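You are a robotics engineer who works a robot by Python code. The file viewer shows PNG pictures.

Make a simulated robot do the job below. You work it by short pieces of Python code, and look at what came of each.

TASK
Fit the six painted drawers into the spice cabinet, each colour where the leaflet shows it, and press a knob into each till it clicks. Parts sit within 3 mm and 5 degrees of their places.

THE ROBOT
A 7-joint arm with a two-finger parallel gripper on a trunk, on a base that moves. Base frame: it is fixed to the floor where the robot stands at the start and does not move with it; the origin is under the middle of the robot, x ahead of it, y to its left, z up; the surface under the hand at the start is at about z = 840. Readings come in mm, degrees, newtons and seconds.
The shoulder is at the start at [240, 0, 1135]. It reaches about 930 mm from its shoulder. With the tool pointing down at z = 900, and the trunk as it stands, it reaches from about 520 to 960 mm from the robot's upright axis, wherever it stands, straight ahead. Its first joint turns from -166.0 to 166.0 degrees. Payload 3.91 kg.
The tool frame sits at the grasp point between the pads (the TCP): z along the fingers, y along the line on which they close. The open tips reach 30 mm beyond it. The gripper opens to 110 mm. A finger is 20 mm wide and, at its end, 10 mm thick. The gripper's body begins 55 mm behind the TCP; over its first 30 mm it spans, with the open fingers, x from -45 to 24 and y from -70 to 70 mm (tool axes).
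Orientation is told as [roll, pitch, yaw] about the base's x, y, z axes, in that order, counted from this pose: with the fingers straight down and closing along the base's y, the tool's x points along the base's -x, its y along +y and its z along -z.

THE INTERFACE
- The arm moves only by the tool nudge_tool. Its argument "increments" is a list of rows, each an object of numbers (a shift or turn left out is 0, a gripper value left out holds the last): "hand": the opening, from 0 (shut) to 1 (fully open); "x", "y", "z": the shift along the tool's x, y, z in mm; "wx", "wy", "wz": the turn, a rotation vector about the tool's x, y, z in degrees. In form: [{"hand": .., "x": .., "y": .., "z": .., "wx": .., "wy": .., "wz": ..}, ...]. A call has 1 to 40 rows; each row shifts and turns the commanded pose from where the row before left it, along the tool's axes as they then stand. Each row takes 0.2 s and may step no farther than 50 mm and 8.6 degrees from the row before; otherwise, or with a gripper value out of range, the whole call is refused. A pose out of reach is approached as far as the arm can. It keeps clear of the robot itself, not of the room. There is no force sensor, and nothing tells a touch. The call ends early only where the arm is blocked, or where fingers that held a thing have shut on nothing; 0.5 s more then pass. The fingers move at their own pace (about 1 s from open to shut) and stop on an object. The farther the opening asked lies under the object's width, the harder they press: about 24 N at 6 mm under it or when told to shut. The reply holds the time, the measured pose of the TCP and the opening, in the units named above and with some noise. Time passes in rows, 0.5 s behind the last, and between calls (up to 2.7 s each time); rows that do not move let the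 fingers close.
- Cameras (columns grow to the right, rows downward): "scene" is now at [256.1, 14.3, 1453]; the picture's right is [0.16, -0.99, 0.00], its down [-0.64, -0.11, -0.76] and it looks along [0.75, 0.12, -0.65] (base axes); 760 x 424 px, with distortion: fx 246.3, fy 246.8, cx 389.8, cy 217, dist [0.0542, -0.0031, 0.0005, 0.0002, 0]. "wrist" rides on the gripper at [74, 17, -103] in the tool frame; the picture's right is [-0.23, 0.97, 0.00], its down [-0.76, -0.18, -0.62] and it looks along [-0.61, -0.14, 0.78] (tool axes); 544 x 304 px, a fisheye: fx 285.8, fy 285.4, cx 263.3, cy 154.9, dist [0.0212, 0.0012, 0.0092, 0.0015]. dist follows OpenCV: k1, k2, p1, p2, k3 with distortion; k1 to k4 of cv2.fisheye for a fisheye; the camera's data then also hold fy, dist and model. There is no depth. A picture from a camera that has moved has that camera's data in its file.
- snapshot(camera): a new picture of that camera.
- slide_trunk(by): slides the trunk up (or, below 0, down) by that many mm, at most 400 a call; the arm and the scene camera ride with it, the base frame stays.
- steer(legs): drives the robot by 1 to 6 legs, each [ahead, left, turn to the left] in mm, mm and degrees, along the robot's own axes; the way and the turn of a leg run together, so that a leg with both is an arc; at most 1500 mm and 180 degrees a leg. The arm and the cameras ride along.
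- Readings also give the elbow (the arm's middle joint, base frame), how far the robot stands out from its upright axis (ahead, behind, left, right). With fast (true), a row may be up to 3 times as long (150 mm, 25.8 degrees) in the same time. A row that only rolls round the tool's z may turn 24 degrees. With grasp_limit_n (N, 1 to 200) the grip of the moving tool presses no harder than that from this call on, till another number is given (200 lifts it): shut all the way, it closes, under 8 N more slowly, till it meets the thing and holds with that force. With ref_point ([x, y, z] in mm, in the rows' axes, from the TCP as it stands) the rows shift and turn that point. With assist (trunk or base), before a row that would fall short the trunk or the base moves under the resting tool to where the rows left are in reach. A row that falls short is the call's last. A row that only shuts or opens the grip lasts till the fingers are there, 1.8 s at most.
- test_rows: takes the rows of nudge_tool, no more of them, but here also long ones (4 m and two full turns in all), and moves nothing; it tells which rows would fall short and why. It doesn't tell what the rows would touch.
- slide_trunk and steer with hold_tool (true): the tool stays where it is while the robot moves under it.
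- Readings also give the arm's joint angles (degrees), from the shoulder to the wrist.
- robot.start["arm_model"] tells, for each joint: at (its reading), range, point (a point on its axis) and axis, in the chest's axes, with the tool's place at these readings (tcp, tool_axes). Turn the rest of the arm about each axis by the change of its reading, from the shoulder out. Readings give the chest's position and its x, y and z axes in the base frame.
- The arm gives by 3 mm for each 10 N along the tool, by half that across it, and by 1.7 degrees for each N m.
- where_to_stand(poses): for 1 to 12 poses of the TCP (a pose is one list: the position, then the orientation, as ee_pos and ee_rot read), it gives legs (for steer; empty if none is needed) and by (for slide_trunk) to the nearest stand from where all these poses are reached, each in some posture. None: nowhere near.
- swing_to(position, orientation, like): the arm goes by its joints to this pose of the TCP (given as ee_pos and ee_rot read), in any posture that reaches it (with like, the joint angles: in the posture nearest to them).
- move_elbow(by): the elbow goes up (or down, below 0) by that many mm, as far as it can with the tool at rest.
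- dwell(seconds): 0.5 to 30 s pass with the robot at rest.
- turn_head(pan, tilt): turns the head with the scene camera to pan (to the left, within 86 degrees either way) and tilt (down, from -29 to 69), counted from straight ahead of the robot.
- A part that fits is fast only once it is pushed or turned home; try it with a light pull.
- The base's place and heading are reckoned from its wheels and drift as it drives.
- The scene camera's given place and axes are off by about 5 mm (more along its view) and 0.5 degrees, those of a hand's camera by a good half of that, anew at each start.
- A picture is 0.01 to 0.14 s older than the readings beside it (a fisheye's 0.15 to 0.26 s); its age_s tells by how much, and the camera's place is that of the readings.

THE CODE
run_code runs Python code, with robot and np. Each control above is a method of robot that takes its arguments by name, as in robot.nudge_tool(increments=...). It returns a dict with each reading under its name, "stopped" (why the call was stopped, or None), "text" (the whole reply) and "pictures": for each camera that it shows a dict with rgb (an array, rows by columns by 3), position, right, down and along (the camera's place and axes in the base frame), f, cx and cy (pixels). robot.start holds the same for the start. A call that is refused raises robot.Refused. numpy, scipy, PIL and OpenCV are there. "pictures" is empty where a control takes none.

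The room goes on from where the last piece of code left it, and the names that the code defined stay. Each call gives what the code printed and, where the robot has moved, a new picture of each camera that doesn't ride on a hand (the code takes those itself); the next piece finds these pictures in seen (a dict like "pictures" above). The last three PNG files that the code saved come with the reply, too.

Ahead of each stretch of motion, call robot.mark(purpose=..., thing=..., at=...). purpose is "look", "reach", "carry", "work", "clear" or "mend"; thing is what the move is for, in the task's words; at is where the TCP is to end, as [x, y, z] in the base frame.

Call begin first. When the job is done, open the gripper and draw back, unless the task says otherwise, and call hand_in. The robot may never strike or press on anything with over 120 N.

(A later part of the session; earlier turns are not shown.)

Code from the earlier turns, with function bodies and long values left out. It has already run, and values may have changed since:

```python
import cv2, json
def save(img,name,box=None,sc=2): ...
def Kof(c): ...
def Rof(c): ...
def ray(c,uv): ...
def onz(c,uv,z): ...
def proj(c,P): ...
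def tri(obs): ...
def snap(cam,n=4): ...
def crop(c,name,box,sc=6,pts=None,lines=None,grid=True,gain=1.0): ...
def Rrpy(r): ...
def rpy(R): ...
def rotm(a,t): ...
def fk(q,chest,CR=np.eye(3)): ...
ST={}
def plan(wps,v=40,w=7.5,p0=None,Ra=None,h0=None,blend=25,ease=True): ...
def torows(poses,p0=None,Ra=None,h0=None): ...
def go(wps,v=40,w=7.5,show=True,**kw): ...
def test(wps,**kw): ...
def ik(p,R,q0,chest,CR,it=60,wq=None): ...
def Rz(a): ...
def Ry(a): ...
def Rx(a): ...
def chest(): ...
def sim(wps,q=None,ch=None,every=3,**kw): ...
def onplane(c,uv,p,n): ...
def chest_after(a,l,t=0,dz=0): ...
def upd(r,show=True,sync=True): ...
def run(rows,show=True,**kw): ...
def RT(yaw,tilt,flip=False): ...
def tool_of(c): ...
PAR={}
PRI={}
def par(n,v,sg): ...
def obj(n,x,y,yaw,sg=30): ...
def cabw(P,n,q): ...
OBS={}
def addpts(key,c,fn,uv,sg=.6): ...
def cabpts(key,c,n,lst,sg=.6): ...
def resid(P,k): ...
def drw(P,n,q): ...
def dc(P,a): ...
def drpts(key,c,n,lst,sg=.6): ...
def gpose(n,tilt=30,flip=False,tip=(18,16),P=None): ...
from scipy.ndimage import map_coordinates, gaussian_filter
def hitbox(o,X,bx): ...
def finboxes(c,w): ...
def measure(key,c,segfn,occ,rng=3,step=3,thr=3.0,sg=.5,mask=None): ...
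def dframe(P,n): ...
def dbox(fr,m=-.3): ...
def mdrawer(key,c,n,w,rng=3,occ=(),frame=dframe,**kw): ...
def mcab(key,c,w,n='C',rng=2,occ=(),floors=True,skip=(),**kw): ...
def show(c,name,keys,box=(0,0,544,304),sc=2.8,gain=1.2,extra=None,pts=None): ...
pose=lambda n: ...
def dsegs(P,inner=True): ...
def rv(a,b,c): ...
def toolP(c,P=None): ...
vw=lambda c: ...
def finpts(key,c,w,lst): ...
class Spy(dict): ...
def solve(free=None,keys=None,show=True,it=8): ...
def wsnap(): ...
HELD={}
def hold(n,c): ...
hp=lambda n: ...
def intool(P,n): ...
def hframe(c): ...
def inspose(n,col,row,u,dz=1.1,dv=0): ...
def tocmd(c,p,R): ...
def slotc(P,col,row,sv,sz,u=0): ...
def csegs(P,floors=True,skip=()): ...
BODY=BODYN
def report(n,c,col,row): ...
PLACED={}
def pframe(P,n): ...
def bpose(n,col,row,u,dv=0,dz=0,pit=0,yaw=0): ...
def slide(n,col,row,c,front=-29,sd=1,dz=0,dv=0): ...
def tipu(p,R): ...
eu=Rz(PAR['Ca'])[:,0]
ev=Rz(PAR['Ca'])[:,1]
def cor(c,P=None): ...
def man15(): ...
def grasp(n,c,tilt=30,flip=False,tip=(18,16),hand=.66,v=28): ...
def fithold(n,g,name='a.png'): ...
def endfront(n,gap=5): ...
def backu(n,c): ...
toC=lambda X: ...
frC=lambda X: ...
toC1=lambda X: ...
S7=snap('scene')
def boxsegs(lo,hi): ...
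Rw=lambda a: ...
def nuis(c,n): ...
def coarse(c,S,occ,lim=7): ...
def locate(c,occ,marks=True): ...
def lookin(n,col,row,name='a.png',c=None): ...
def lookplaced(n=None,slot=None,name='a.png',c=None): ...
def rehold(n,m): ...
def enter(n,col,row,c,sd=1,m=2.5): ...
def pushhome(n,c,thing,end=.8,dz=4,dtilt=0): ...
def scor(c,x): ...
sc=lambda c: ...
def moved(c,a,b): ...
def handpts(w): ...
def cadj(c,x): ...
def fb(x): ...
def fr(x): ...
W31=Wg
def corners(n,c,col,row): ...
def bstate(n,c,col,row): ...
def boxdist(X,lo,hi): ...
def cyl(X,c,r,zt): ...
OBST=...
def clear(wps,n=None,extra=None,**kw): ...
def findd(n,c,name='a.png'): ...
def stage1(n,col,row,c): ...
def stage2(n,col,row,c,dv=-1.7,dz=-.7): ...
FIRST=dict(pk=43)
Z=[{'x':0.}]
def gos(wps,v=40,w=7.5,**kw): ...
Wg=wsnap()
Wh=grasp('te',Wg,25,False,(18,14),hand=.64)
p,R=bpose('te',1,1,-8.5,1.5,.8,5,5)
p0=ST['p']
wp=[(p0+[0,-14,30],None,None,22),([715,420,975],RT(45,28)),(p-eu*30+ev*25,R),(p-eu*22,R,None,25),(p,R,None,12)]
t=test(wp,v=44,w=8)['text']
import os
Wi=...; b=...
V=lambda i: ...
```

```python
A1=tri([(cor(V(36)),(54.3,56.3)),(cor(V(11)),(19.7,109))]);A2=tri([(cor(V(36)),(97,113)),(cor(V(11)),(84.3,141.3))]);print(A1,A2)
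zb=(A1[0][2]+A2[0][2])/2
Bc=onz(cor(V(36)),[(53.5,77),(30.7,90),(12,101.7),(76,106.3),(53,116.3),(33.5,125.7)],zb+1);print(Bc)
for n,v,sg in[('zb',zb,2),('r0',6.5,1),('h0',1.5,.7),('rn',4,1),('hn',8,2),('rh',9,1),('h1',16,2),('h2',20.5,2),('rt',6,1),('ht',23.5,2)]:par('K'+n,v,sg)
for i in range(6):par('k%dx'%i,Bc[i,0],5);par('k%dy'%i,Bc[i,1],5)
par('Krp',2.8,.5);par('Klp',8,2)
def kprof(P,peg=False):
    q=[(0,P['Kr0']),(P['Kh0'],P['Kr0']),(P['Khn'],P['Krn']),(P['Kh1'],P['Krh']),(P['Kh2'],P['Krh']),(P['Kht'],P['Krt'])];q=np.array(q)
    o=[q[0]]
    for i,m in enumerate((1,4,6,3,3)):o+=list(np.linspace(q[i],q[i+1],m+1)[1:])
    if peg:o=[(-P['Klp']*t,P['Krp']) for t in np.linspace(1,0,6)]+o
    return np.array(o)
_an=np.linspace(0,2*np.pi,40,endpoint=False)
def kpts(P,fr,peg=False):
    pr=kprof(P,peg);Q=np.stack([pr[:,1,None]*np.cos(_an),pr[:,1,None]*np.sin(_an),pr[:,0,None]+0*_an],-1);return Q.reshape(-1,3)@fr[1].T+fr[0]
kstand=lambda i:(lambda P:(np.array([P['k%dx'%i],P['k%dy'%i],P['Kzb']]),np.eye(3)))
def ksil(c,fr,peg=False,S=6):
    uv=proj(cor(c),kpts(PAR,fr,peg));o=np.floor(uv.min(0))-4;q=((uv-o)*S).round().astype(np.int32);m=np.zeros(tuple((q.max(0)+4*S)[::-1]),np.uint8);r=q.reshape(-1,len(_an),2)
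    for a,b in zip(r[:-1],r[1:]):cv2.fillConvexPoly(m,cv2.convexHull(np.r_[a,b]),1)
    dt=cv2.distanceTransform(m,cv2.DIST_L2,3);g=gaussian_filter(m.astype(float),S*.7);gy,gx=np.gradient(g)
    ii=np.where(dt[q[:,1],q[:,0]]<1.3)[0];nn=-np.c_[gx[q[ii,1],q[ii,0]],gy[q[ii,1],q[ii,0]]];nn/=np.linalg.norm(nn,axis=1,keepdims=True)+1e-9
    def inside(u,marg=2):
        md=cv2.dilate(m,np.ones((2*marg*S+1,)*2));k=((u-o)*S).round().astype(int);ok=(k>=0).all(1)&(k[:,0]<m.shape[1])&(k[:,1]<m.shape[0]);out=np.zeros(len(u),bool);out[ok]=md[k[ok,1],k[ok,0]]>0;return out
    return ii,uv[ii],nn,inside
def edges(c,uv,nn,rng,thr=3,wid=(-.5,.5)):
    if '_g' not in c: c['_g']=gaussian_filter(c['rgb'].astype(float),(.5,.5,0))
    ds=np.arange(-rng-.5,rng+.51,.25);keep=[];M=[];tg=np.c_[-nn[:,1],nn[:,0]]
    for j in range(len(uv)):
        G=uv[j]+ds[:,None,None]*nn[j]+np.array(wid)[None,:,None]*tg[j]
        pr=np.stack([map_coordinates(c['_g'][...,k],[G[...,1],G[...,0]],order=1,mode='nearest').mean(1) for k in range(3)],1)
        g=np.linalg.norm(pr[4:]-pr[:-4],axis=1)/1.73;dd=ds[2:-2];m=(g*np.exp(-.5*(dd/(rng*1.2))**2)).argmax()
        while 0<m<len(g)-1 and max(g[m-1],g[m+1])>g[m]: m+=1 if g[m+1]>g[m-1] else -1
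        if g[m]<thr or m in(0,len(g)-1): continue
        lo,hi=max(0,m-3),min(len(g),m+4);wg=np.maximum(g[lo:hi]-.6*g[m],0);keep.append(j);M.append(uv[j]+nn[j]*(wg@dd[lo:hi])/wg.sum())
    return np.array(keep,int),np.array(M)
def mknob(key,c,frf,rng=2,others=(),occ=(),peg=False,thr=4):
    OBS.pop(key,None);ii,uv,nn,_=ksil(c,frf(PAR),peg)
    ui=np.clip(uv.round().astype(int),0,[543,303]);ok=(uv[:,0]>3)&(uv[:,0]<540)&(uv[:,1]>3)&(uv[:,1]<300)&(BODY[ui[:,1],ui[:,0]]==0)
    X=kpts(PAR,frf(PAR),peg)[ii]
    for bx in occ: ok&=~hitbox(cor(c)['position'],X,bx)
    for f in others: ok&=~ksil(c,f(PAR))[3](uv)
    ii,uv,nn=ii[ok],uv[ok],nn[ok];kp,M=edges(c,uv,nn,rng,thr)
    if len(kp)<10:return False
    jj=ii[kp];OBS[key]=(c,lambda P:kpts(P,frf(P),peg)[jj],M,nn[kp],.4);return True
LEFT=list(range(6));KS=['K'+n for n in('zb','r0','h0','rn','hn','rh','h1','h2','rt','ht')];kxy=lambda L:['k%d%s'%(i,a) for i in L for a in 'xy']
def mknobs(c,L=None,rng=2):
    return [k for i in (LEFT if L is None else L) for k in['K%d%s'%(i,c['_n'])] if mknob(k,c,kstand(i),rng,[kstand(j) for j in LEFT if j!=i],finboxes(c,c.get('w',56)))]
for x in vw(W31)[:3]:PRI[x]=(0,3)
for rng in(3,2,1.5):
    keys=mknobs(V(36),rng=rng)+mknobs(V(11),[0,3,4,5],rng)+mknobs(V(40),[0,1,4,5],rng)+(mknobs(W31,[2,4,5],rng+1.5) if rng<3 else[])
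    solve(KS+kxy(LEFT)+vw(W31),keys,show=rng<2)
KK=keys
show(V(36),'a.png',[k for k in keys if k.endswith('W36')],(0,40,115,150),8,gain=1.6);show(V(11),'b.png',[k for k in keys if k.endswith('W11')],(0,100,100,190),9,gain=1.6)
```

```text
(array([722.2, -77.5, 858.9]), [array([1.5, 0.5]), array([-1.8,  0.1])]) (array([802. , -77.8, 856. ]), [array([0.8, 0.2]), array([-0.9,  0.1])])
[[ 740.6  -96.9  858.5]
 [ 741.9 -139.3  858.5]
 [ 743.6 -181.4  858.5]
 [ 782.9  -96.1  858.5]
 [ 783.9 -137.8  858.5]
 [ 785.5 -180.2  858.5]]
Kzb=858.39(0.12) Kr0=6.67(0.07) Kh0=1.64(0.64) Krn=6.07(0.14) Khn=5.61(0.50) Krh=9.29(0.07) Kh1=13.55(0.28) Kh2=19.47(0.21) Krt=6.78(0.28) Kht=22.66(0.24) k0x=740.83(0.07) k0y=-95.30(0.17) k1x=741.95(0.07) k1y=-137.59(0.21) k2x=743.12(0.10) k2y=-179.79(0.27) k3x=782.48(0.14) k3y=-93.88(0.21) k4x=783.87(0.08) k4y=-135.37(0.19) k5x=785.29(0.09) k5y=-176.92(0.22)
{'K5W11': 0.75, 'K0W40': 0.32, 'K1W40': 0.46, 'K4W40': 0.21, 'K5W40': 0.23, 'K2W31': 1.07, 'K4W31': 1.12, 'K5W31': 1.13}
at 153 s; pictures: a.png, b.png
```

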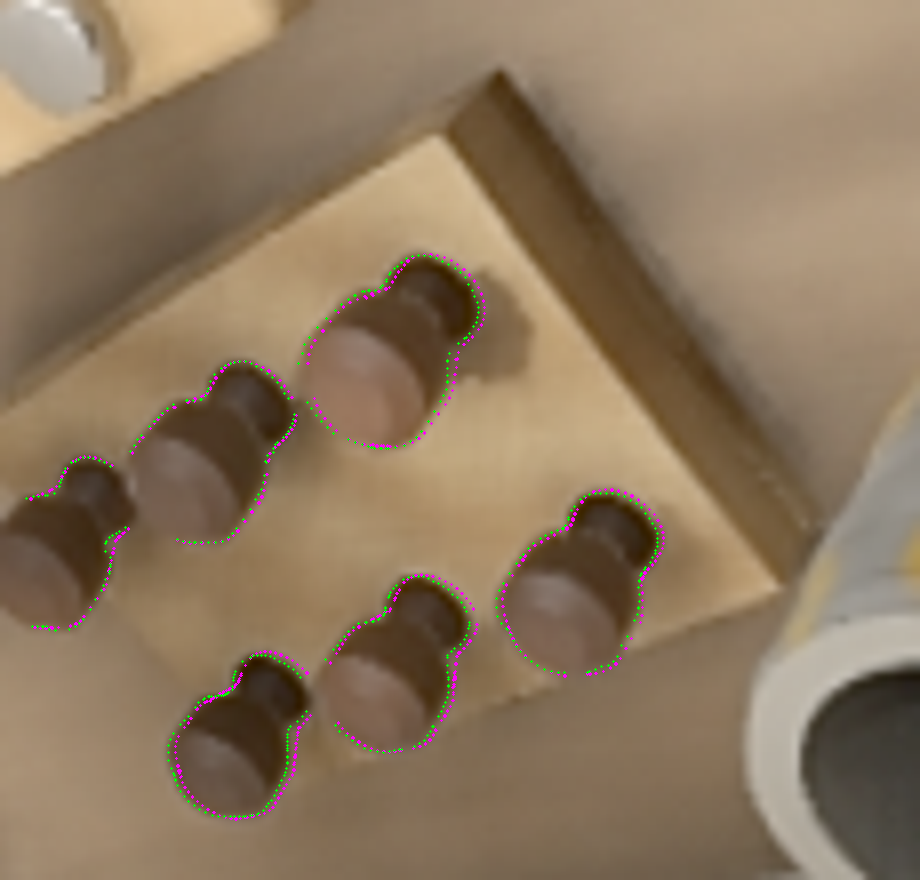

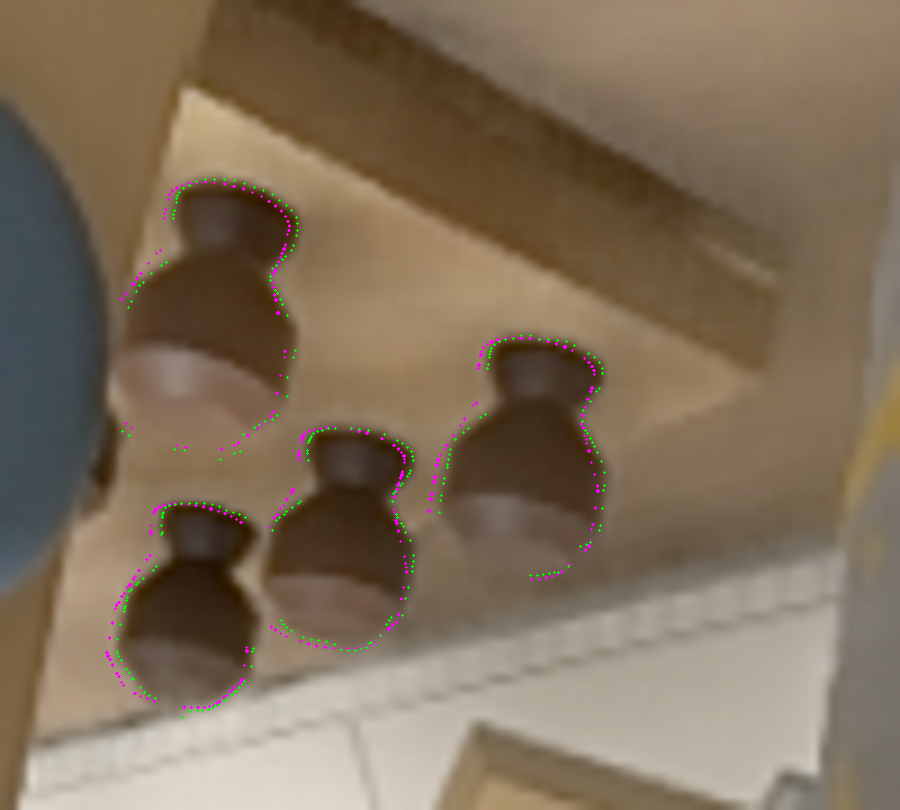

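```python
for k in KK:OBS.pop(k)
Cm=Rz(PAR['Ca']);Co=cabw(PAR,'C',[0,0,0])*[1,1,0];eu,ev=Cm[:,0],Cm[:,1]
par('Hr',3.1,.5)
for n in PLACED:par('p'+n+'z',24.1,.5);par('p'+n+'u',-.3,.7)
def holec(P,n):
    col,row=PLACED[n];return np.array([P['p'+n+'u'],col*P['py']+P['p'+n+'v'],row*P['pz']+P['p'+n+'z']])
def holepts(P,n): return cabw(P,'C',holec(P,n)+P['Hr']*np.c_[0*_an,np.cos(_an),np.sin(_an)])
def mhole(c,n,rng=2,occ=(),ins=None):
    key='H'+n+c['_n'];OBS.pop(key,None);X=holepts(PAR,n);cc=cor(c);uv=proj(cc,X);tg=np.roll(uv,-1,0)-np.roll(uv,1,0);tg/=np.linalg.norm(tg,axis=1,keepdims=True);nn=np.c_[-tg[:,1],tg[:,0]]
    ui=np.clip(uv.round().astype(int),0,[543,303]);ok=(uv[:,0]>3)&(uv[:,0]<540)&(uv[:,1]>3)&(uv[:,1]<300)&(BODY[ui[:,1],ui[:,0]]==0)
    for bx in finboxes(c,c['w'])+list(occ): ok&=~hitbox(cc['position'],X,bx)
    if ins is not None: ok&=~ins(uv)
    ii=np.where(ok)[0];kp,M=edges(c,uv[ii],nn[ii],rng,3)
    if len(kp)<12:return None
    jj=ii[kp];OBS[key]=(c,lambda P:holepts(P,n)[jj],M,nn[jj],.4);return key
hpar=lambda L:['p'+n+a for n in L for a in 'uvz']
for rng in(2.5,1.5):
    keys=[mhole(V(i),n,rng) for i,L in[(14,['ye']),(20,['ye','ch']),(30,['ye','ch','bl']),(41,['ye','ch','bl','wh']),(49,['ye','ch','bl','wh','pk']),(56,list(PLACED))] for n in L];keys=[k for k in keys if k]
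    solve(hpar(PLACED)+['Hr'],keys,show=rng<2)
GZ=22.;GH=16.7
def kgrasp(i,yaw=-88.5,beta=55):
    R=RT(yaw,-beta);return np.array([PAR['k%dx'%i],PAR['k%dy'%i],PAR['Kzb']+GH])-GZ*R[:,2],R
lb=onz(sc(S7),[(392,269),(544,290)],841);print(lb);ln=np.cross(lb[1]-lb[0],Cm@[np.sin(.54),0,np.cos(.54)]);ln/=np.linalg.norm(ln);ln*=-np.sign(ln[0])
OBST['leaf2']=lambda X:np.hypot(np.maximum((X-lb[0])@ln,0),np.maximum(X[:,1]-lb[0,1]-5,0))
OBST['pot']=lambda X:cyl(X,(731,-510),75,970);OBST['handle']=lambda X:boxdist(X,(635,-100,840),(672,0,960));OBST['cap']=lambda X:cyl(X,onz(sc(S7),(521,303),862)[:2],24,866)
p,R=kgrasp(2)
wp=[(ST['p']-eu*32+[0,0,8],None,None,20),([755,60,1040],RT(-35,5),.27),([750,-130,1035],RT(-65,-28)),(p+[3,-25,75],RT(-86,-52)),(p+[0,-12,34],R,None,25)]
clear(wp+[(p,R)]);sim(wp+[(p,R)],v=44,w=8,every=4);print(test(wp+[(p,R)],v=44,w=8)['text'])
for i in(0,3):clear([(*kgrasp(i),.27)],p0=kgrasp(i)[0]+[0,-12,50],Ra=R)
```

```text
pyeu=0.16(0.07) pyev=-0.37(0.04) pyez=24.78(0.05) pchu=0.21(0.07) pchv=-0.45(0.03) pchz=24.75(0.06) pblu=0.19(0.07) pblv=-0.39(0.03) pblz=24.78(0.07) pwhu=0.23(0.10) pwhv=-0.57(0.06) pwhz=24.71(0.08) ppku=0.72(0.16) ppkv=-0.86(0.07) ppkz=24.52(0.11) pteu=0.58(0.49) ptev=0.60(0.09) ptez=24.79(0.32) Hr=3.15(0.01)
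{'HwhW49': 0.17, 'HpkW49': 0.27, 'HyeW56': 0.25, 'HchW56': 0.34, 'HblW56': 0.11, 'HwhW56': 0.19, 'HpkW56': 0.1, 'HteW56': 0.15}
[[ 877.2    2.2  841. ]
 [ 848.2 -425.8  841. ]]
{'cab': (3, '0/59'), 'sleeve': (67, '31/59'), 'rod': (57, '44/59'), 'post': (48, '30/59'), 'table': (22, '58/59'), 'leaf2': (68, '58/59'), 'pot': (16, '58/59'), 'handle': (65, '37/59'), 'cap': (41, '58/59')} cab [3, 28, 30, 31, 33, 36, 38, 41, 44, 63, 84, 107, 133, 160, 184, 206, 229, 253, 249, 239]
0 [812.5 247.4 998.6] q [ 10.7 105.8 -92.8 113.4  78.9 -86.9 103.7] err 0.0 0.0 elbow [ 733.4 -104.3 1230.4] wrist [ 725.7  254.4 1184.2]
4 [ 769.2  140.6 1024.9] q [ 28.3 103.9 -82.4 124.1  92.9 -92.7 114. ] err 0.0 0.0 elbow [ 701.1 -206.6 1225.1] wrist [ 722.9  154.4 1224.2]
8 [ 753.2   -6.9 1038.2] q [ 56.5  97.4 -75.8 125.8 109.8 -92.7 112.4] err 0.0 0.0 elbow [ 591.7 -342.  1189.1] wrist [ 764.6  -28.6 1241.8]
12 [ 749.7 -136.7 1028.7] q [ 77.   88.9 -78.2 115.1 123.4 -94.2 104.4] err 0.0 0.0 elbow [ 476.7 -398.2 1134.2] wrist [ 789.  -230.8 1206.6]
16 [ 746.1 -219.1  957. ] q [ 89.9  75.1 -85.8 104.  128.4 -91.2  98.5] err 0.0 0.0 elbow [ 397.8 -397.4 1043.9] wrist [ 757.  -380.5 1082.9]
19 [ 743.6 -197.8  887.7] q [ 92.   68.3 -92.5 104.5 123.  -86.5  96.2] err 0.0 0.0 elbow [ 386.7 -382.8  998.9] wrist [ 748.  -365.7 1005.3]
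20 rows
every row is in reach
{'cab': (156, '6/7'), 'sleeve': (62, '6/7'), 'rod': (19, '6/7'), 'post': (53, '6/7'), 'table': (22, '6/7'), 'leaf2': (75, '6/7'), 'pot': (96, '6/7'), 'handle': (35, '0/7'), 'cap': (84, '6/7')} cab [167, 161, 156]
{'cab': (147, '6/7'), 'sleeve': (62, '6/7'), 'rod': (60, '5/7'), 'post': (78, '6/7'), 'table': (22, '6/7'), 'leaf2': (39, '6/7'), 'pot': (103, '5/7'), 'handle': (61, '6/7'), 'cap': (81, '6/7')} cab [158, 151, 147]
at 153 s; pictures: scene
```

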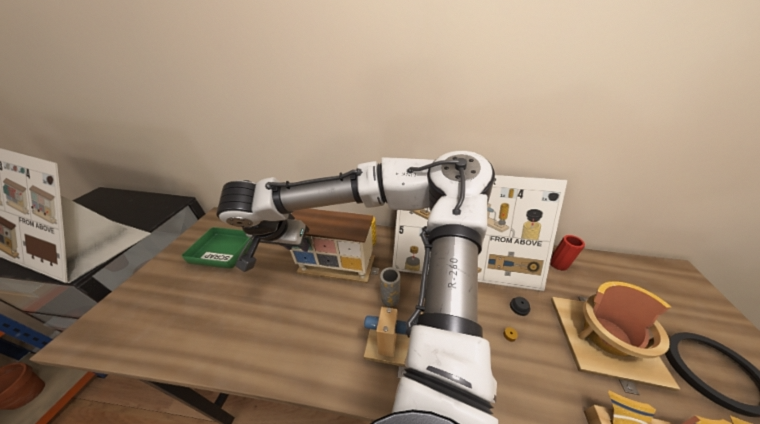

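```python
robot.mark(purpose='reach',thing='knob for the yellow drawer',at=p.round().tolist())
gos(wp,v=44,w=8)
Wg=wsnap();WK1=Wg
show(Wg,'a.png',[],pts=np.vstack([kpts(PAR,kstand(i)(PAR))[ksil(Wg,kstand(i)(PAR))[0]] for i in LEFT]),gain=1.4)
```

```text
None t 157.7 pos [742.4, -208.1, 920.7] rot [-0.1, 54.9, -88.3] w 30.1 err [-1.2  1.7 -1. ] [-0.1  0.1  0.3] 
   q [91.9, 66.9, -86.4, 104.6, 123.0, -91.9, 99.6] elb [387.4, -380.7, 997.8] chest [291.3, -38.9, 1135.2] base [154.6, -26.8, -4.5]
at 158 s; pictures: scene, a.png
```

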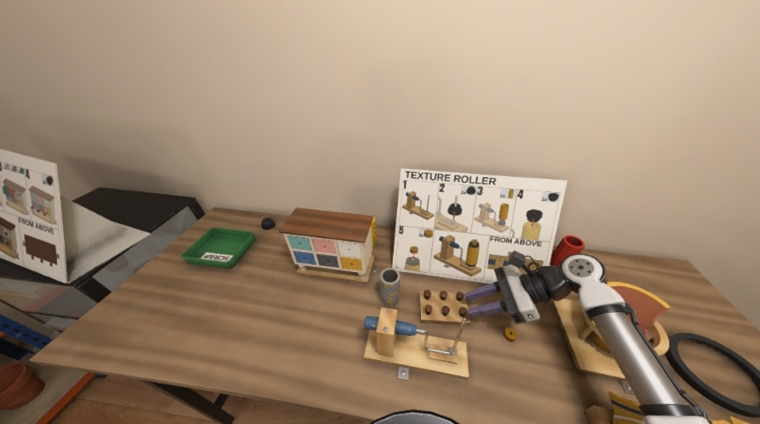

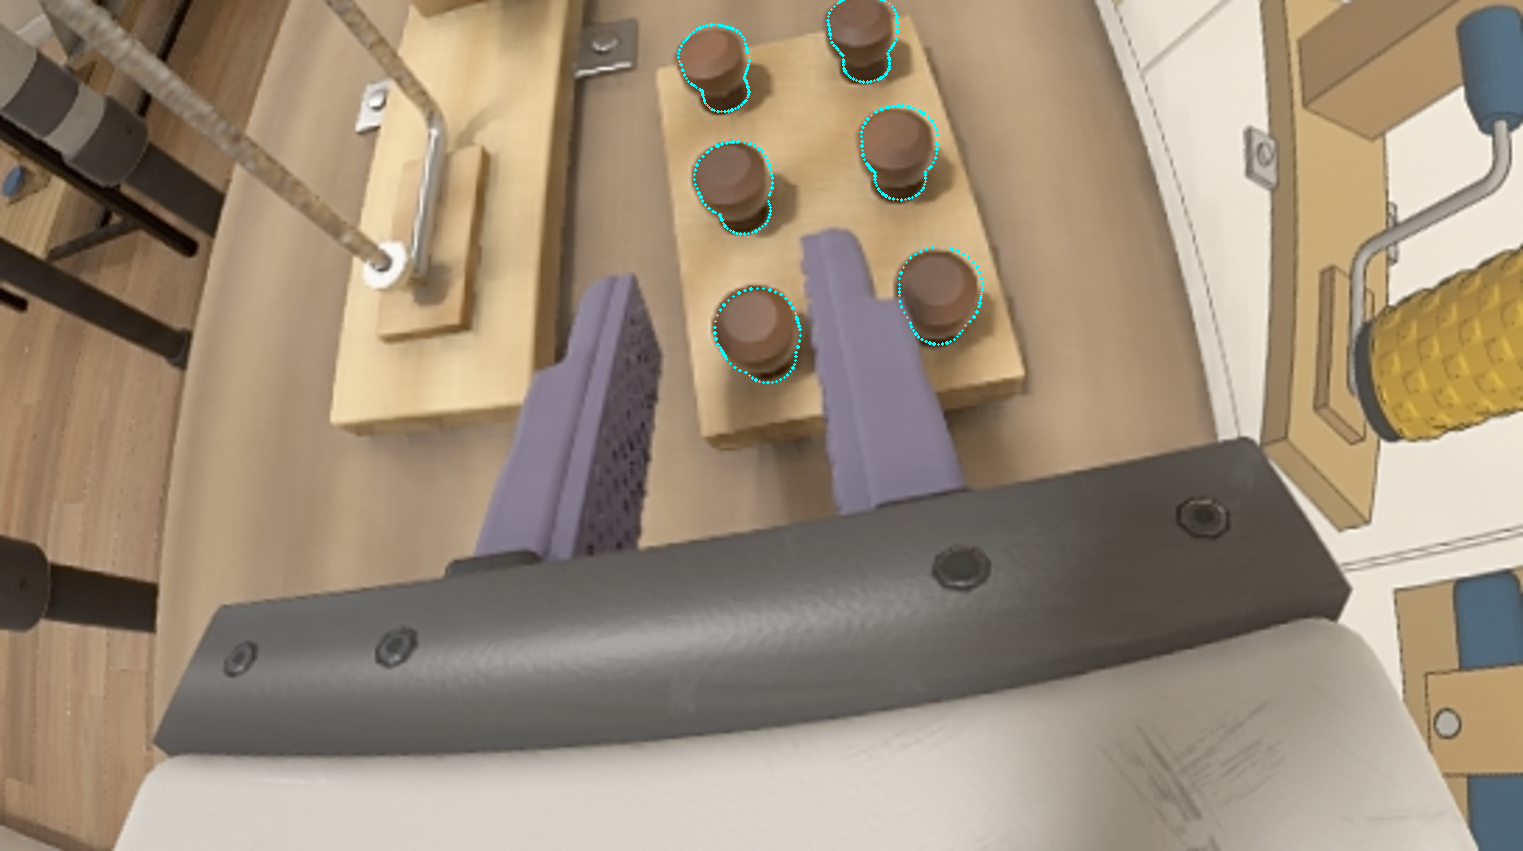

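```python
PRI['Krn']=(4.5,.4);PRI['Khn']=(7,1)
for rng in(2,1.5):
    keys=mknobs(V(36),rng=rng)+mknobs(V(11),[0,3,4,5],rng)+mknobs(Wg,rng=rng)
    solve(KS+kxy(LEFT)+vw(Wg)+vw(V(11)),keys,show=rng<2)
KK=keys;print(np.round([PAR[x] for x in vw(Wg)],2).tolist())
GH=(PAR['Kh1']+PAR['Kh2'])/2+.3
p,R=tocmd(Wg,*kgrasp(2));gos([(p+[0,-1,8],R,None,20),(p,R,None,8)])
Wg=wsnap();WK2=Wg
for rng in(4,2,1.5):
    keys=mknobs(Wg,rng=rng);solve(vw(Wg),keys,show=False)
solve(KS+kxy(LEFT)+vw(Wg)+vw(WK1)+vw(V(11)),keys+KK)
tp,tR=toolP(Wg);print('head centre in tool',tR.T@(kstand(2)(PAR)[0]+[0,0,GH]-tp))
show(Wg,'a.png',keys,(170,0,400,190),6,gain=1.4)
```

```text
Kzb=859.04(0.51) Kr0=6.81(0.05) Kh0=1.10(0.40) Krn=4.92(0.12) Khn=5.83(0.32) Krh=9.24(0.04) Kh1=12.33(0.20) Kh2=19.71(0.16) Krt=5.50(0.31) Kht=23.26(0.26) k0x=740.26(0.18) k0y=-95.88(0.53) k1x=741.66(0.18) k1y=-137.57(0.61) k2x=743.06(0.19) k2y=-179.30(0.70) k3x=781.92(0.27) k3y=-94.23(0.53) k4x=783.36(0.27) k4y=-136.21(0.61) k5x=784.75(0.27) k5y=-177.90(0.70)
{'K4W11': 0.27, 'K5W11': 0.18, 'K0W57': 0.37, 'K1W57': 0.32, 'K2W57': 0.4, 'K3W57': 0.38, 'K4W57': 0.32, 'K5W57': 0.29}
[0.44, -0.71, 1.17, 0.15, -0.02, -0.11]
None t 158.9 pos [741.2, -199.4, 887.1] rot [-0.1, 54.9, -88.8] w 30.1 err [-3.  -2.  -0.8] [-0.   0.1 -0.1] 
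   q [92.6, 63.9, -89.6, 104.7, 119.4, -90.2, 98.3] elb [388.7, -369.8, 980.3] chest [291.3, -38.9, 1135.2] base [154.6, -26.8, -4.5]
Kzb=858.70(0.39) Kr0=6.82(0.04) Kh0=0.88(0.34) Krn=4.96(0.12) Khn=6.01(0.31) Krh=9.27(0.03) Kh1=12.19(0.16) Kh2=19.84(0.12) Krt=5.48(0.31) Kht=23.32(0.25) k0x=740.34(0.15) k0y=-96.24(0.41) k1x=741.79(0.14) k1y=-137.97(0.46) k2x=743.18(0.14) k2y=-179.75(0.53) k3x=782.09(0.21) k3y=-94.64(0.40) k4x=783.52(0.20) k4y=-136.57(0.46) k5x=784.90(0.20) k5y=-178.32(0.52)
{'K4W11': 0.28, 'K5W11': 0.19, 'K0W57': 0.39, 'K1W57': 0.33, 'K2W57': 0.39, 'K3W57': 0.4, 'K4W57': 0.32, 'K5W57': 0.28}
head centre in tool [-0.6  0.2 22.7]
at 159 s; pictures: scene, a.png
```

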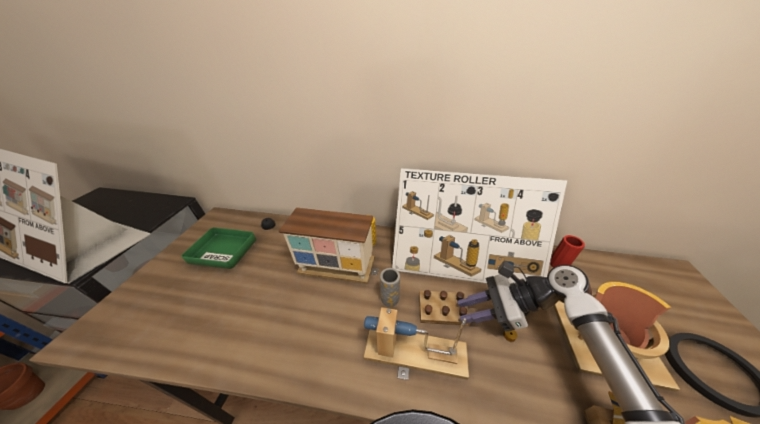

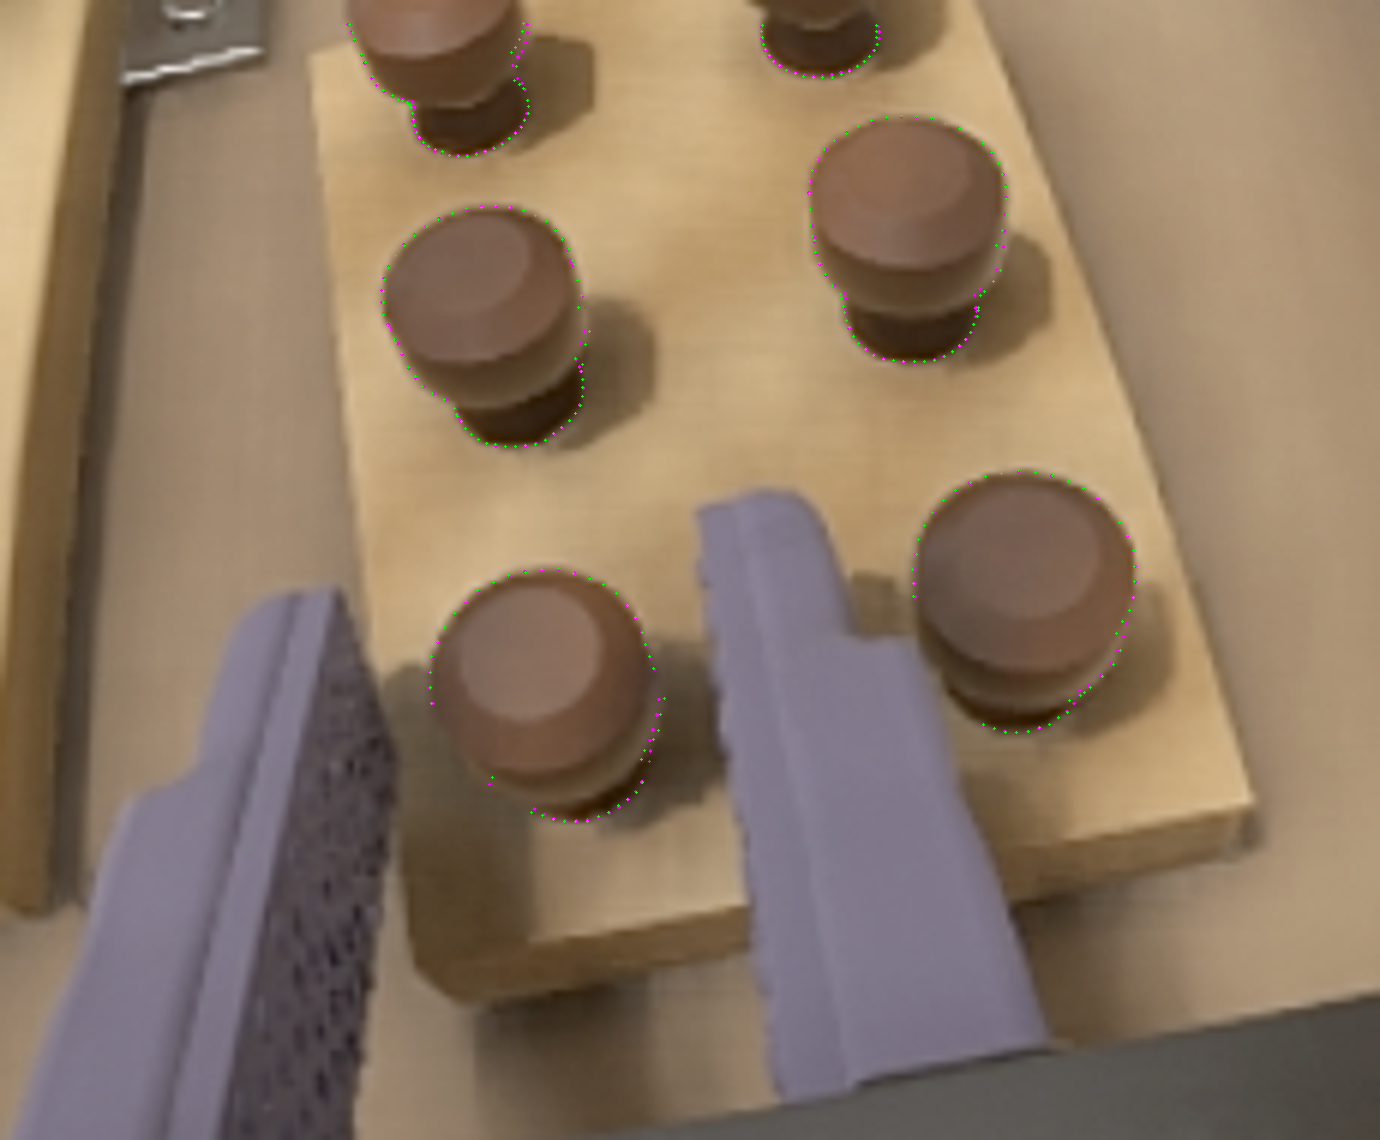

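```python
for k in [k for k in OBS if k[0] in 'KH']:OBS.pop(k)
GH=16.2
def khold(i,c):
    tp,tR=toolP(c);t=tR.T@(kstand(i)(PAR)[0]+[0,0,GH]-tp);z=tR.T@[0,0,1.];z[1]=0;z/=np.linalg.norm(z);y=np.array([0,1.,0]);HELD['kn']=np.stack([np.cross(y,z),y,z],1)
    par('hkx',t[0],1);par('hky',0,.3);par('hkz',t[2],1);par('hka',0,.5);par('hkb',0,2)
HK=['hkx','hky','hkz','hka','hkb']
def kintool(P):
    M=HELD['kn']@rv(P['hka'],P['hkb'],0);return np.array([P['hkx'],P['hky'],P['hkz']])-M[:,2]*GH,M
def kheld(c):
    def f(P):
        p,R=toolP(c,P);t,M=kintool(P);return p+R@t,R@M
    return f
def mring(key,c,frf,rng=1.5):
    def pts(P):
        p,R=frf(P);return np.r_[np.c_[P['Krt']*np.cos(_an),P['Krt']*np.sin(_an),P['Kht']+0*_an],np.c_[P['Krh']*np.cos(_an),P['Krh']*np.sin(_an),P['Kh2']+0*_an]]@R.T+p
    uv=proj(cor(c),pts(PAR));u3=uv.reshape(2,-1,2);tg=(np.roll(u3,-1,1)-np.roll(u3,1,1)).reshape(-1,2);tg/=np.linalg.norm(tg,axis=1,keepdims=True);nn=np.c_[-tg[:,1],tg[:,0]]
    kp,M=edges(c,uv,nn,rng,2.5);OBS.pop(key,None)
    if len(kp)<10:return[]
    OBS[key]=(c,lambda P:pts(P)[kp],M,nn[kp],.5);return[key]
for i in range(2):
    keys=mknobs(WK2,rng=1.5)+mknobs(WK1,rng=1.5)+mknobs(V(11),[0,3,4,5],1.5)+sum([mring('R%d%s'%(j,c['_n']),c,kstand(j)) for j in(1,2,4,5) for c in(WK1,WK2)],[])
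    solve(KS+kxy(LEFT)+vw(WK2)+vw(WK1)+vw(V(11)),keys,show=('K',) if i else False)
for k in keys:OBS.pop(k)
def fitknob(c):
    for rng in(3,1.5):
        keys=mring('KR'+c['_n'],c,kheld(c),rng)
        if mknob('KH'+c['_n'],c,kheld(c),rng,occ=finboxes(c,c['w']+1.5),thr=3):keys.append('KH'+c['_n'])
        solve(HK,keys,show=False)
    print('held',np.round([PAR[k] for k in HK],2).tolist(),[round(float(np.sqrt(np.mean(resid(PAR,k)**2))*OBS[k][4]),2) for k in keys]);return keys
def kpose(n,gap,dv=0,dz=0,pit=0):
    """flange `gap` before the face; the peg's tip on the hole's axis + (dv,dz)"""
    t,M=kintool(PAR);D=Cm@Ry(-pit)@np.array([[0,0,-1.],[0,1,0],[1,0,0]]);R=D@M.T
    tip=cabw(PAR,'C',holec(PAR,n)+[PAR['Klp']-gap,dv,dz]);return tip+D[:,2]*PAR['Klp']-R@t,R
def kstate(n,c):
    p,R=kheld(c)(PAR);h=cabw(PAR,'C',holec(PAR,n));a=Cm.T@-R[:,2];tip=Cm.T@(p-R[:,2]*PAR['Klp']-h);fl=Cm.T@(p-h)
    print('gap %.2f  tip v,z %.2f %.2f  flange v,z %.2f %.2f  yaw,pitch %.1f %.1f'%(-fl[0],tip[1],tip[2],fl[1],fl[2],np.degrees(a[1]),np.degrees(a[2])));return np.array([-fl[0],tip[1],tip[2]])
DONE=[]
def kplaced(n): return lambda P:(cabw(P,'C',holec(P,n)-[P['g'+n],0,0]),Cm@np.array([[0,0,-1.],[0,1,0],[1,0,0]]))
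def kbox(fr,m=2):return(fr[0],fr[1],(-9.3-m,-9.3-m,.5),(9.3+m,9.3+m,24))
def lookk(n,c=None,name='a.png',box=(150,40,390,200),s_=5):
    c=wsnap() if c is None else c;keys=fitknob(c)
    ck=locate(c,[kbox(kheld(c)(PAR))]+[kbox(kplaced(m)(PAR)) for m in DONE],False);ins=ksil(c,kheld(c)(PAR),True)[3]
    for rng in(2,1.2):
        hk=[k for m in PLACED if m not in DONE for k in[mhole(c,m,rng,[kbox(kplaced(x)(PAR)) for x in DONE],lambda u:ins(u,1))] if k];solve(vw(c),ck+hk,show=False)
    print('nuis',np.round([PAR[x] for x in vw(c)],2).tolist(),hk);c['st']=kstate(n,c)
    pg=kpts(PAR,kheld(c)(PAR),True)[:40]
    show(c,name,keys+ck+hk,box,s_,gain=1.4,pts=pg[::2])
    for k in keys+ck+hk:OBS.pop(k)
    return c
khold(2,WK2);print([PAR[k] for k in HK])
run([{'hand':0.0}]);Wh=wsnap();keys=fitknob(Wh);show(Wh,'b.png',keys,(190,60,330,170),6,gain=1.4)
assert 15<ST['w']<20
LEFT.remove(2)
def kcarry(n,gap=16):
    p,R=kpose(n,gap);p0=ST['p'];Rg=ST['R']
    return [(p0+[0,0,14],Rg,None,7),(p0+[0,-4,45],Rg,None,22),([752,p0[1]+35,1005],RT(-72,-36)),([755,-10,1020],RT(-40,-2)),(p-eu*30+[0,0,14],Cm@Ry(5)@Cm.T@Rz(-5)@R),(p-eu*12,R,None,22),(p,R,None,10)]
wp=kcarry('ye');clear(wp);sim(wp,v=44,w=8,every=5);print(test(wp,v=44,w=8)['text'])
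```

```text
Kzb=857.79(0.71) Kr0=6.78(0.04) Kh0=0.95(0.35) Krn=4.61(0.13) Khn=6.18(0.29) Krh=9.29(0.03) Kh1=12.00(0.15) Kh2=19.78(0.12) Krt=6.02(0.03) Kht=23.15(0.12)
{'R1W57': 0.37, 'R1W58': 0.31, 'R2W57': 0.21, 'R2W58': 0.32, 'R4W57': 0.37, 'R4W58': 0.4, 'R5W57': 0.3, 'R5W58': 0.28}
[-0.4924504423183654, 0.0, 22.327625140951753, 0.0, 0.0]
None t 159.7 pos [741.2, -199.4, 887.0] rot [-0.1, 54.9, -88.8] w 17.5 err [-3.  -2.  -0.9] [-0.   0.1 -0.1] 
   q [92.6, 63.9, -89.6, 104.7, 119.4, -90.2, 98.3] elb [388.7, -369.8, 980.3] chest [291.3, -38.9, 1135.2] base [154.6, -26.8, -4.5]
held [0.88, 0.02, 22.24, 0.11, 0.46] [0.31, 0.25]
{'cab': (18, '46/47'), 'sleeve': (23, '34/47'), 'rod': (61, '16/47'), 'post': (15, '42/47'), 'table': (25, '0/47'), 'leaf2': (69, '0/47'), 'pot': (18, '0/47'), 'handle': (59, '39/47'), 'cap': (44, '0/47')} cab [241, 243, 231, 218, 203, 177, 140, 106, 81, 65, 49, 45, 46, 47, 46, 22]
0 [ 744.2 -197.4  890.7] q [ 92.2  64.4 -89.4 104.9 119.9 -89.8  98.5] err 0.0 0.0 elbow [ 387.5 -373.6  980. ] wrist [ 748.  -365.1 1008.5]
5 [ 748.7 -179.1  974.2] q [ 85.3  76.8 -82.7 110.1 123.4 -92.5 102.7] err 0.0 0.0 elbow [ 426.7 -398.3 1057.2] wrist [ 773.8 -319.4 1121.5]
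10 [ 753.8  -70.1 1014.1] q [ 67.8  94.3 -79.9 123.4 113.5 -89.9 104.9] err 0.0 0.0 elbow [ 532.7 -378.  1168.4] wrist [ 780.5 -118.  1211.6]
15 [754.3  48.8 987.5] q [ 45.3 103.7 -86.1 135.   89.5 -86.1 112.2] err 0.0 0.0 elbow [ 643.2 -291.  1222.7] wrist [ 709.6   62.8 1187. ]
20 [779.4 115.1 935.6] q [  30.2  102.3 -101.2  138.5   56.1  -86.   113.2] err 0.0 0.0 elbow [ 700.8 -220.1 1205.1] wrist [ 660.7  124.4 1102.5]
21 [783.4 114.8 935.6] q [  30.5  101.5 -100.9  137.9   55.8  -86.3  112.2] err 0.0 0.0 elbow [ 700.6 -222.2 1200.5] wrist [ 664.6  124.1 1102.5]
22 rows
every row is in reach
at 160 s; pictures: scene, b.png
```

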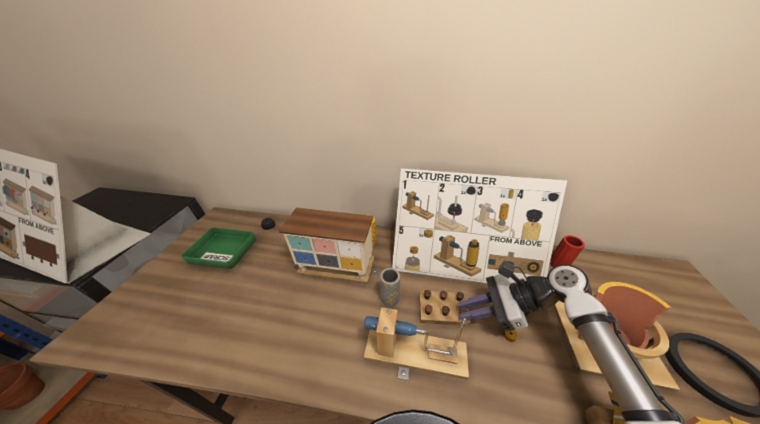

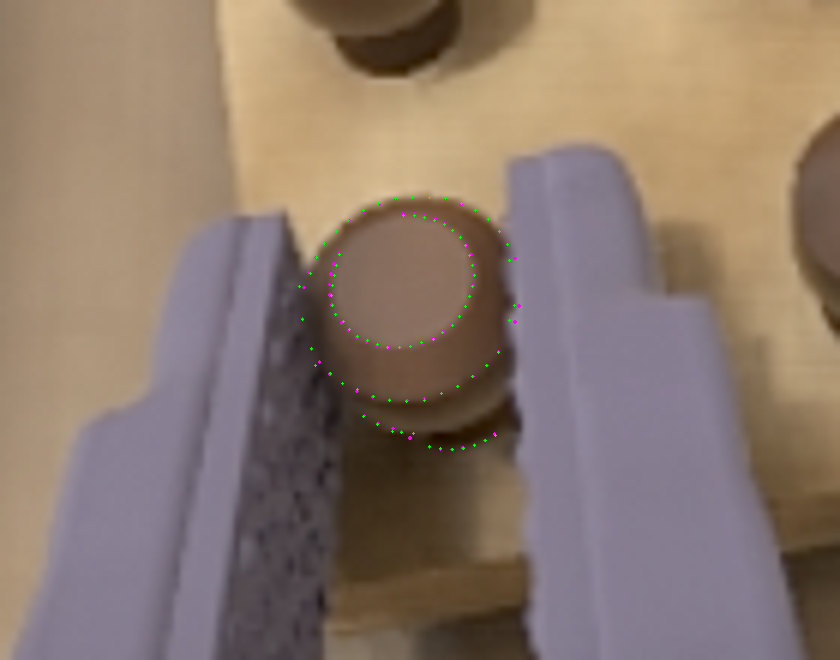

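```python
def kcarry(n,gap=16):
    p,R=kpose(n,gap);p0=ST['p'];Rg=ST['R'];zt=1020+25*PLACED[n][1]
    return [(p0+[0,0,14],Rg,None,7),(p0+[0,-3,45],Rg,None,22),([758,p0[1]+35,1000],RT(-72,-36)),([762,15,zt],RT(-38,0)),(p-eu*22+[0,0,22],Cm@Ry(6)@Cm.T@Rz(-5)@R),(p-eu*10,R,None,22),(p,R,None,10)]
wp=kcarry('ye');clear(wp)
robot.mark(purpose='carry',thing='knob for the yellow drawer',at=kpose('ye',0)[0].round().tolist())
gos(wp,v=44,w=8)
Wk=lookk('ye');Sk=snap('scene');crop(Sk,'b.png',(290,230,400,320),9,gain=1.3)
```

```text
{'cab': (18, '48/49'), 'sleeve': (31, '36/49'), 'rod': (62, '16/49'), 'post': (21, '46/49'), 'table': (25, '0/49'), 'leaf2': (69, '0/49'), 'pot': (18, '0/49'), 'handle': (65, '46/49'), 'cap': (44, '0/49')} cab [241, 243, 230, 217, 203, 176, 142, 109, 81, 65, 57, 45, 39, 40, 40, 35, 18]
None t 164.5 pos [782.5, 113.4, 935.2] rot [-0.1, -35.6, -4.3] w 17.5 err [-0.9 -1.4 -0.4] [-0.1 -0.1  0.1] 
   q [30.7, 102.9, -101.4, 138.4, 56.1, -85.2, 112.8] elb [699.4, -221.5, 1206.0] chest [290.5, -39.0, 1134.3] base [154.5, -26.8, -4.5]
held [0.74, 0.08, 22.34, 0.41, 0.22] [0.36, 0.48]
nuis [-0.37, 0.58, -1.31, 0.14, 0.3, -0.03] ['HchW60', 'HblW60', 'HteW60']
gap 16.65  tip v,z -0.78 -1.82  flange v,z -0.83 -1.82  yaw,pitch 0.4 0.0
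at 165 s; pictures: scene, a.png, b.png
```

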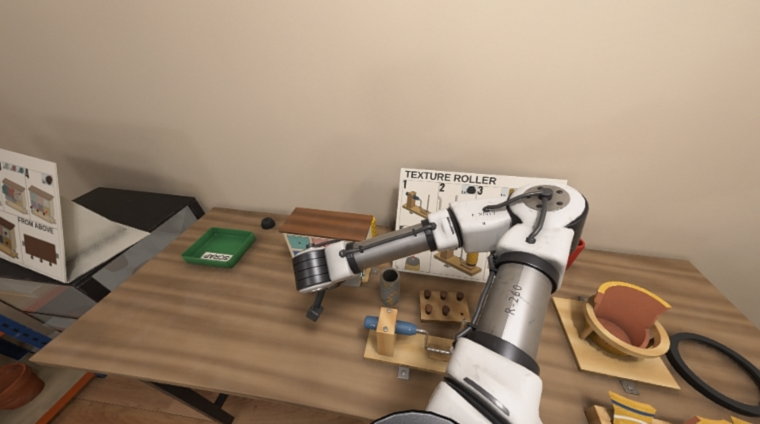

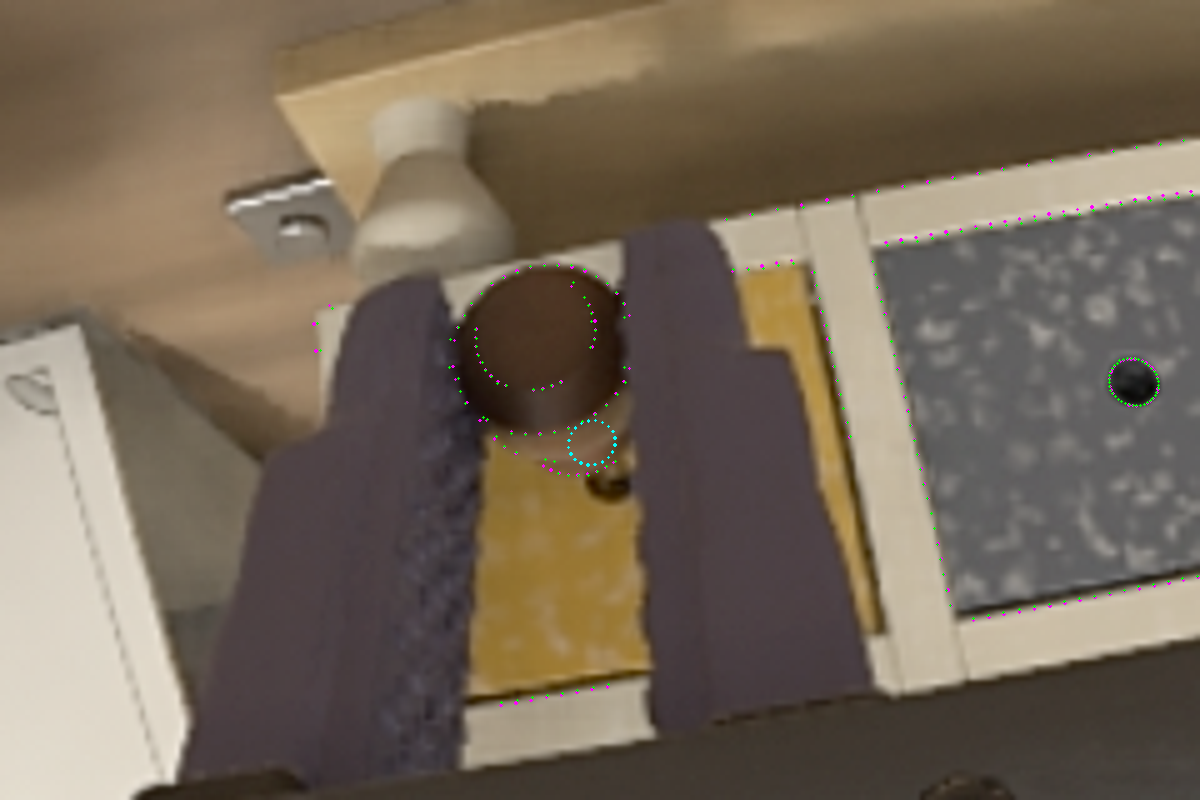

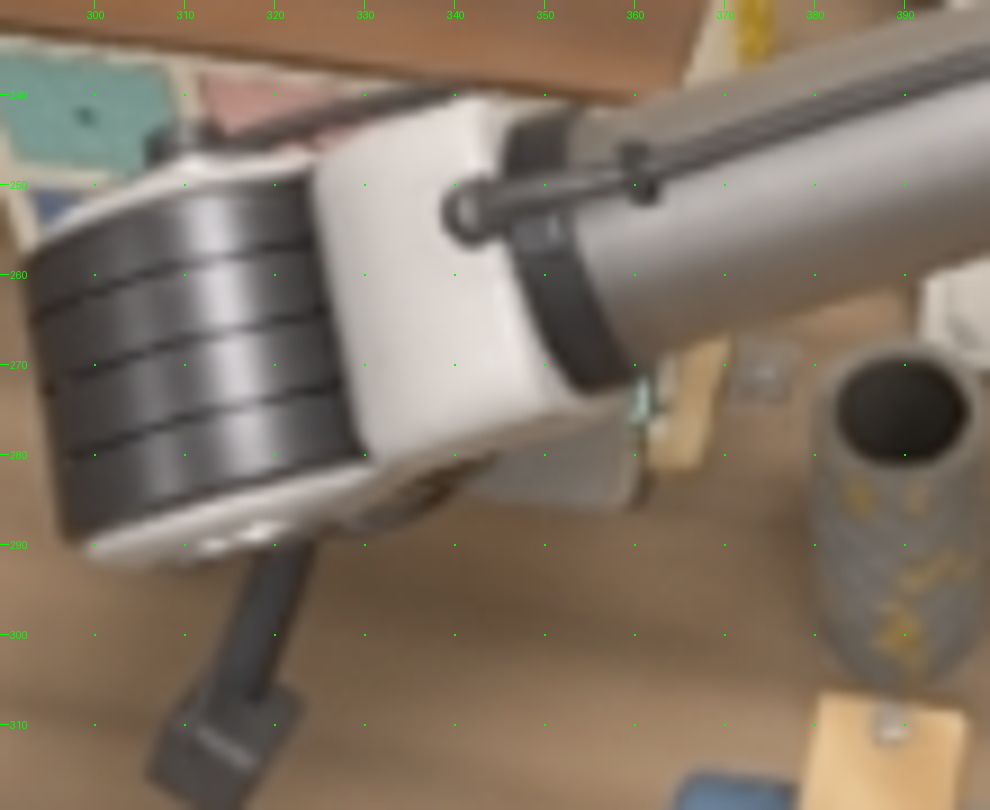

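```python
crop(Wk,'a.png',(240,110,290,150),24,gain=1.3)
fp,fR=kheld(Wk)(PAR)
ring=lambda h,r:np.c_[r*np.cos(_an),r*np.sin(_an),h+0*_an]@fR.T+fp
show(Wk,'b.png',[],(240,110,290,150),24,gain=1.3,pts=np.r_[ring(0,6.8),ring(-8,2.8),ring(-12,2.8),holepts(PAR,'ye')])
```

```text
at 165 s; pictures: a.png, b.png
```

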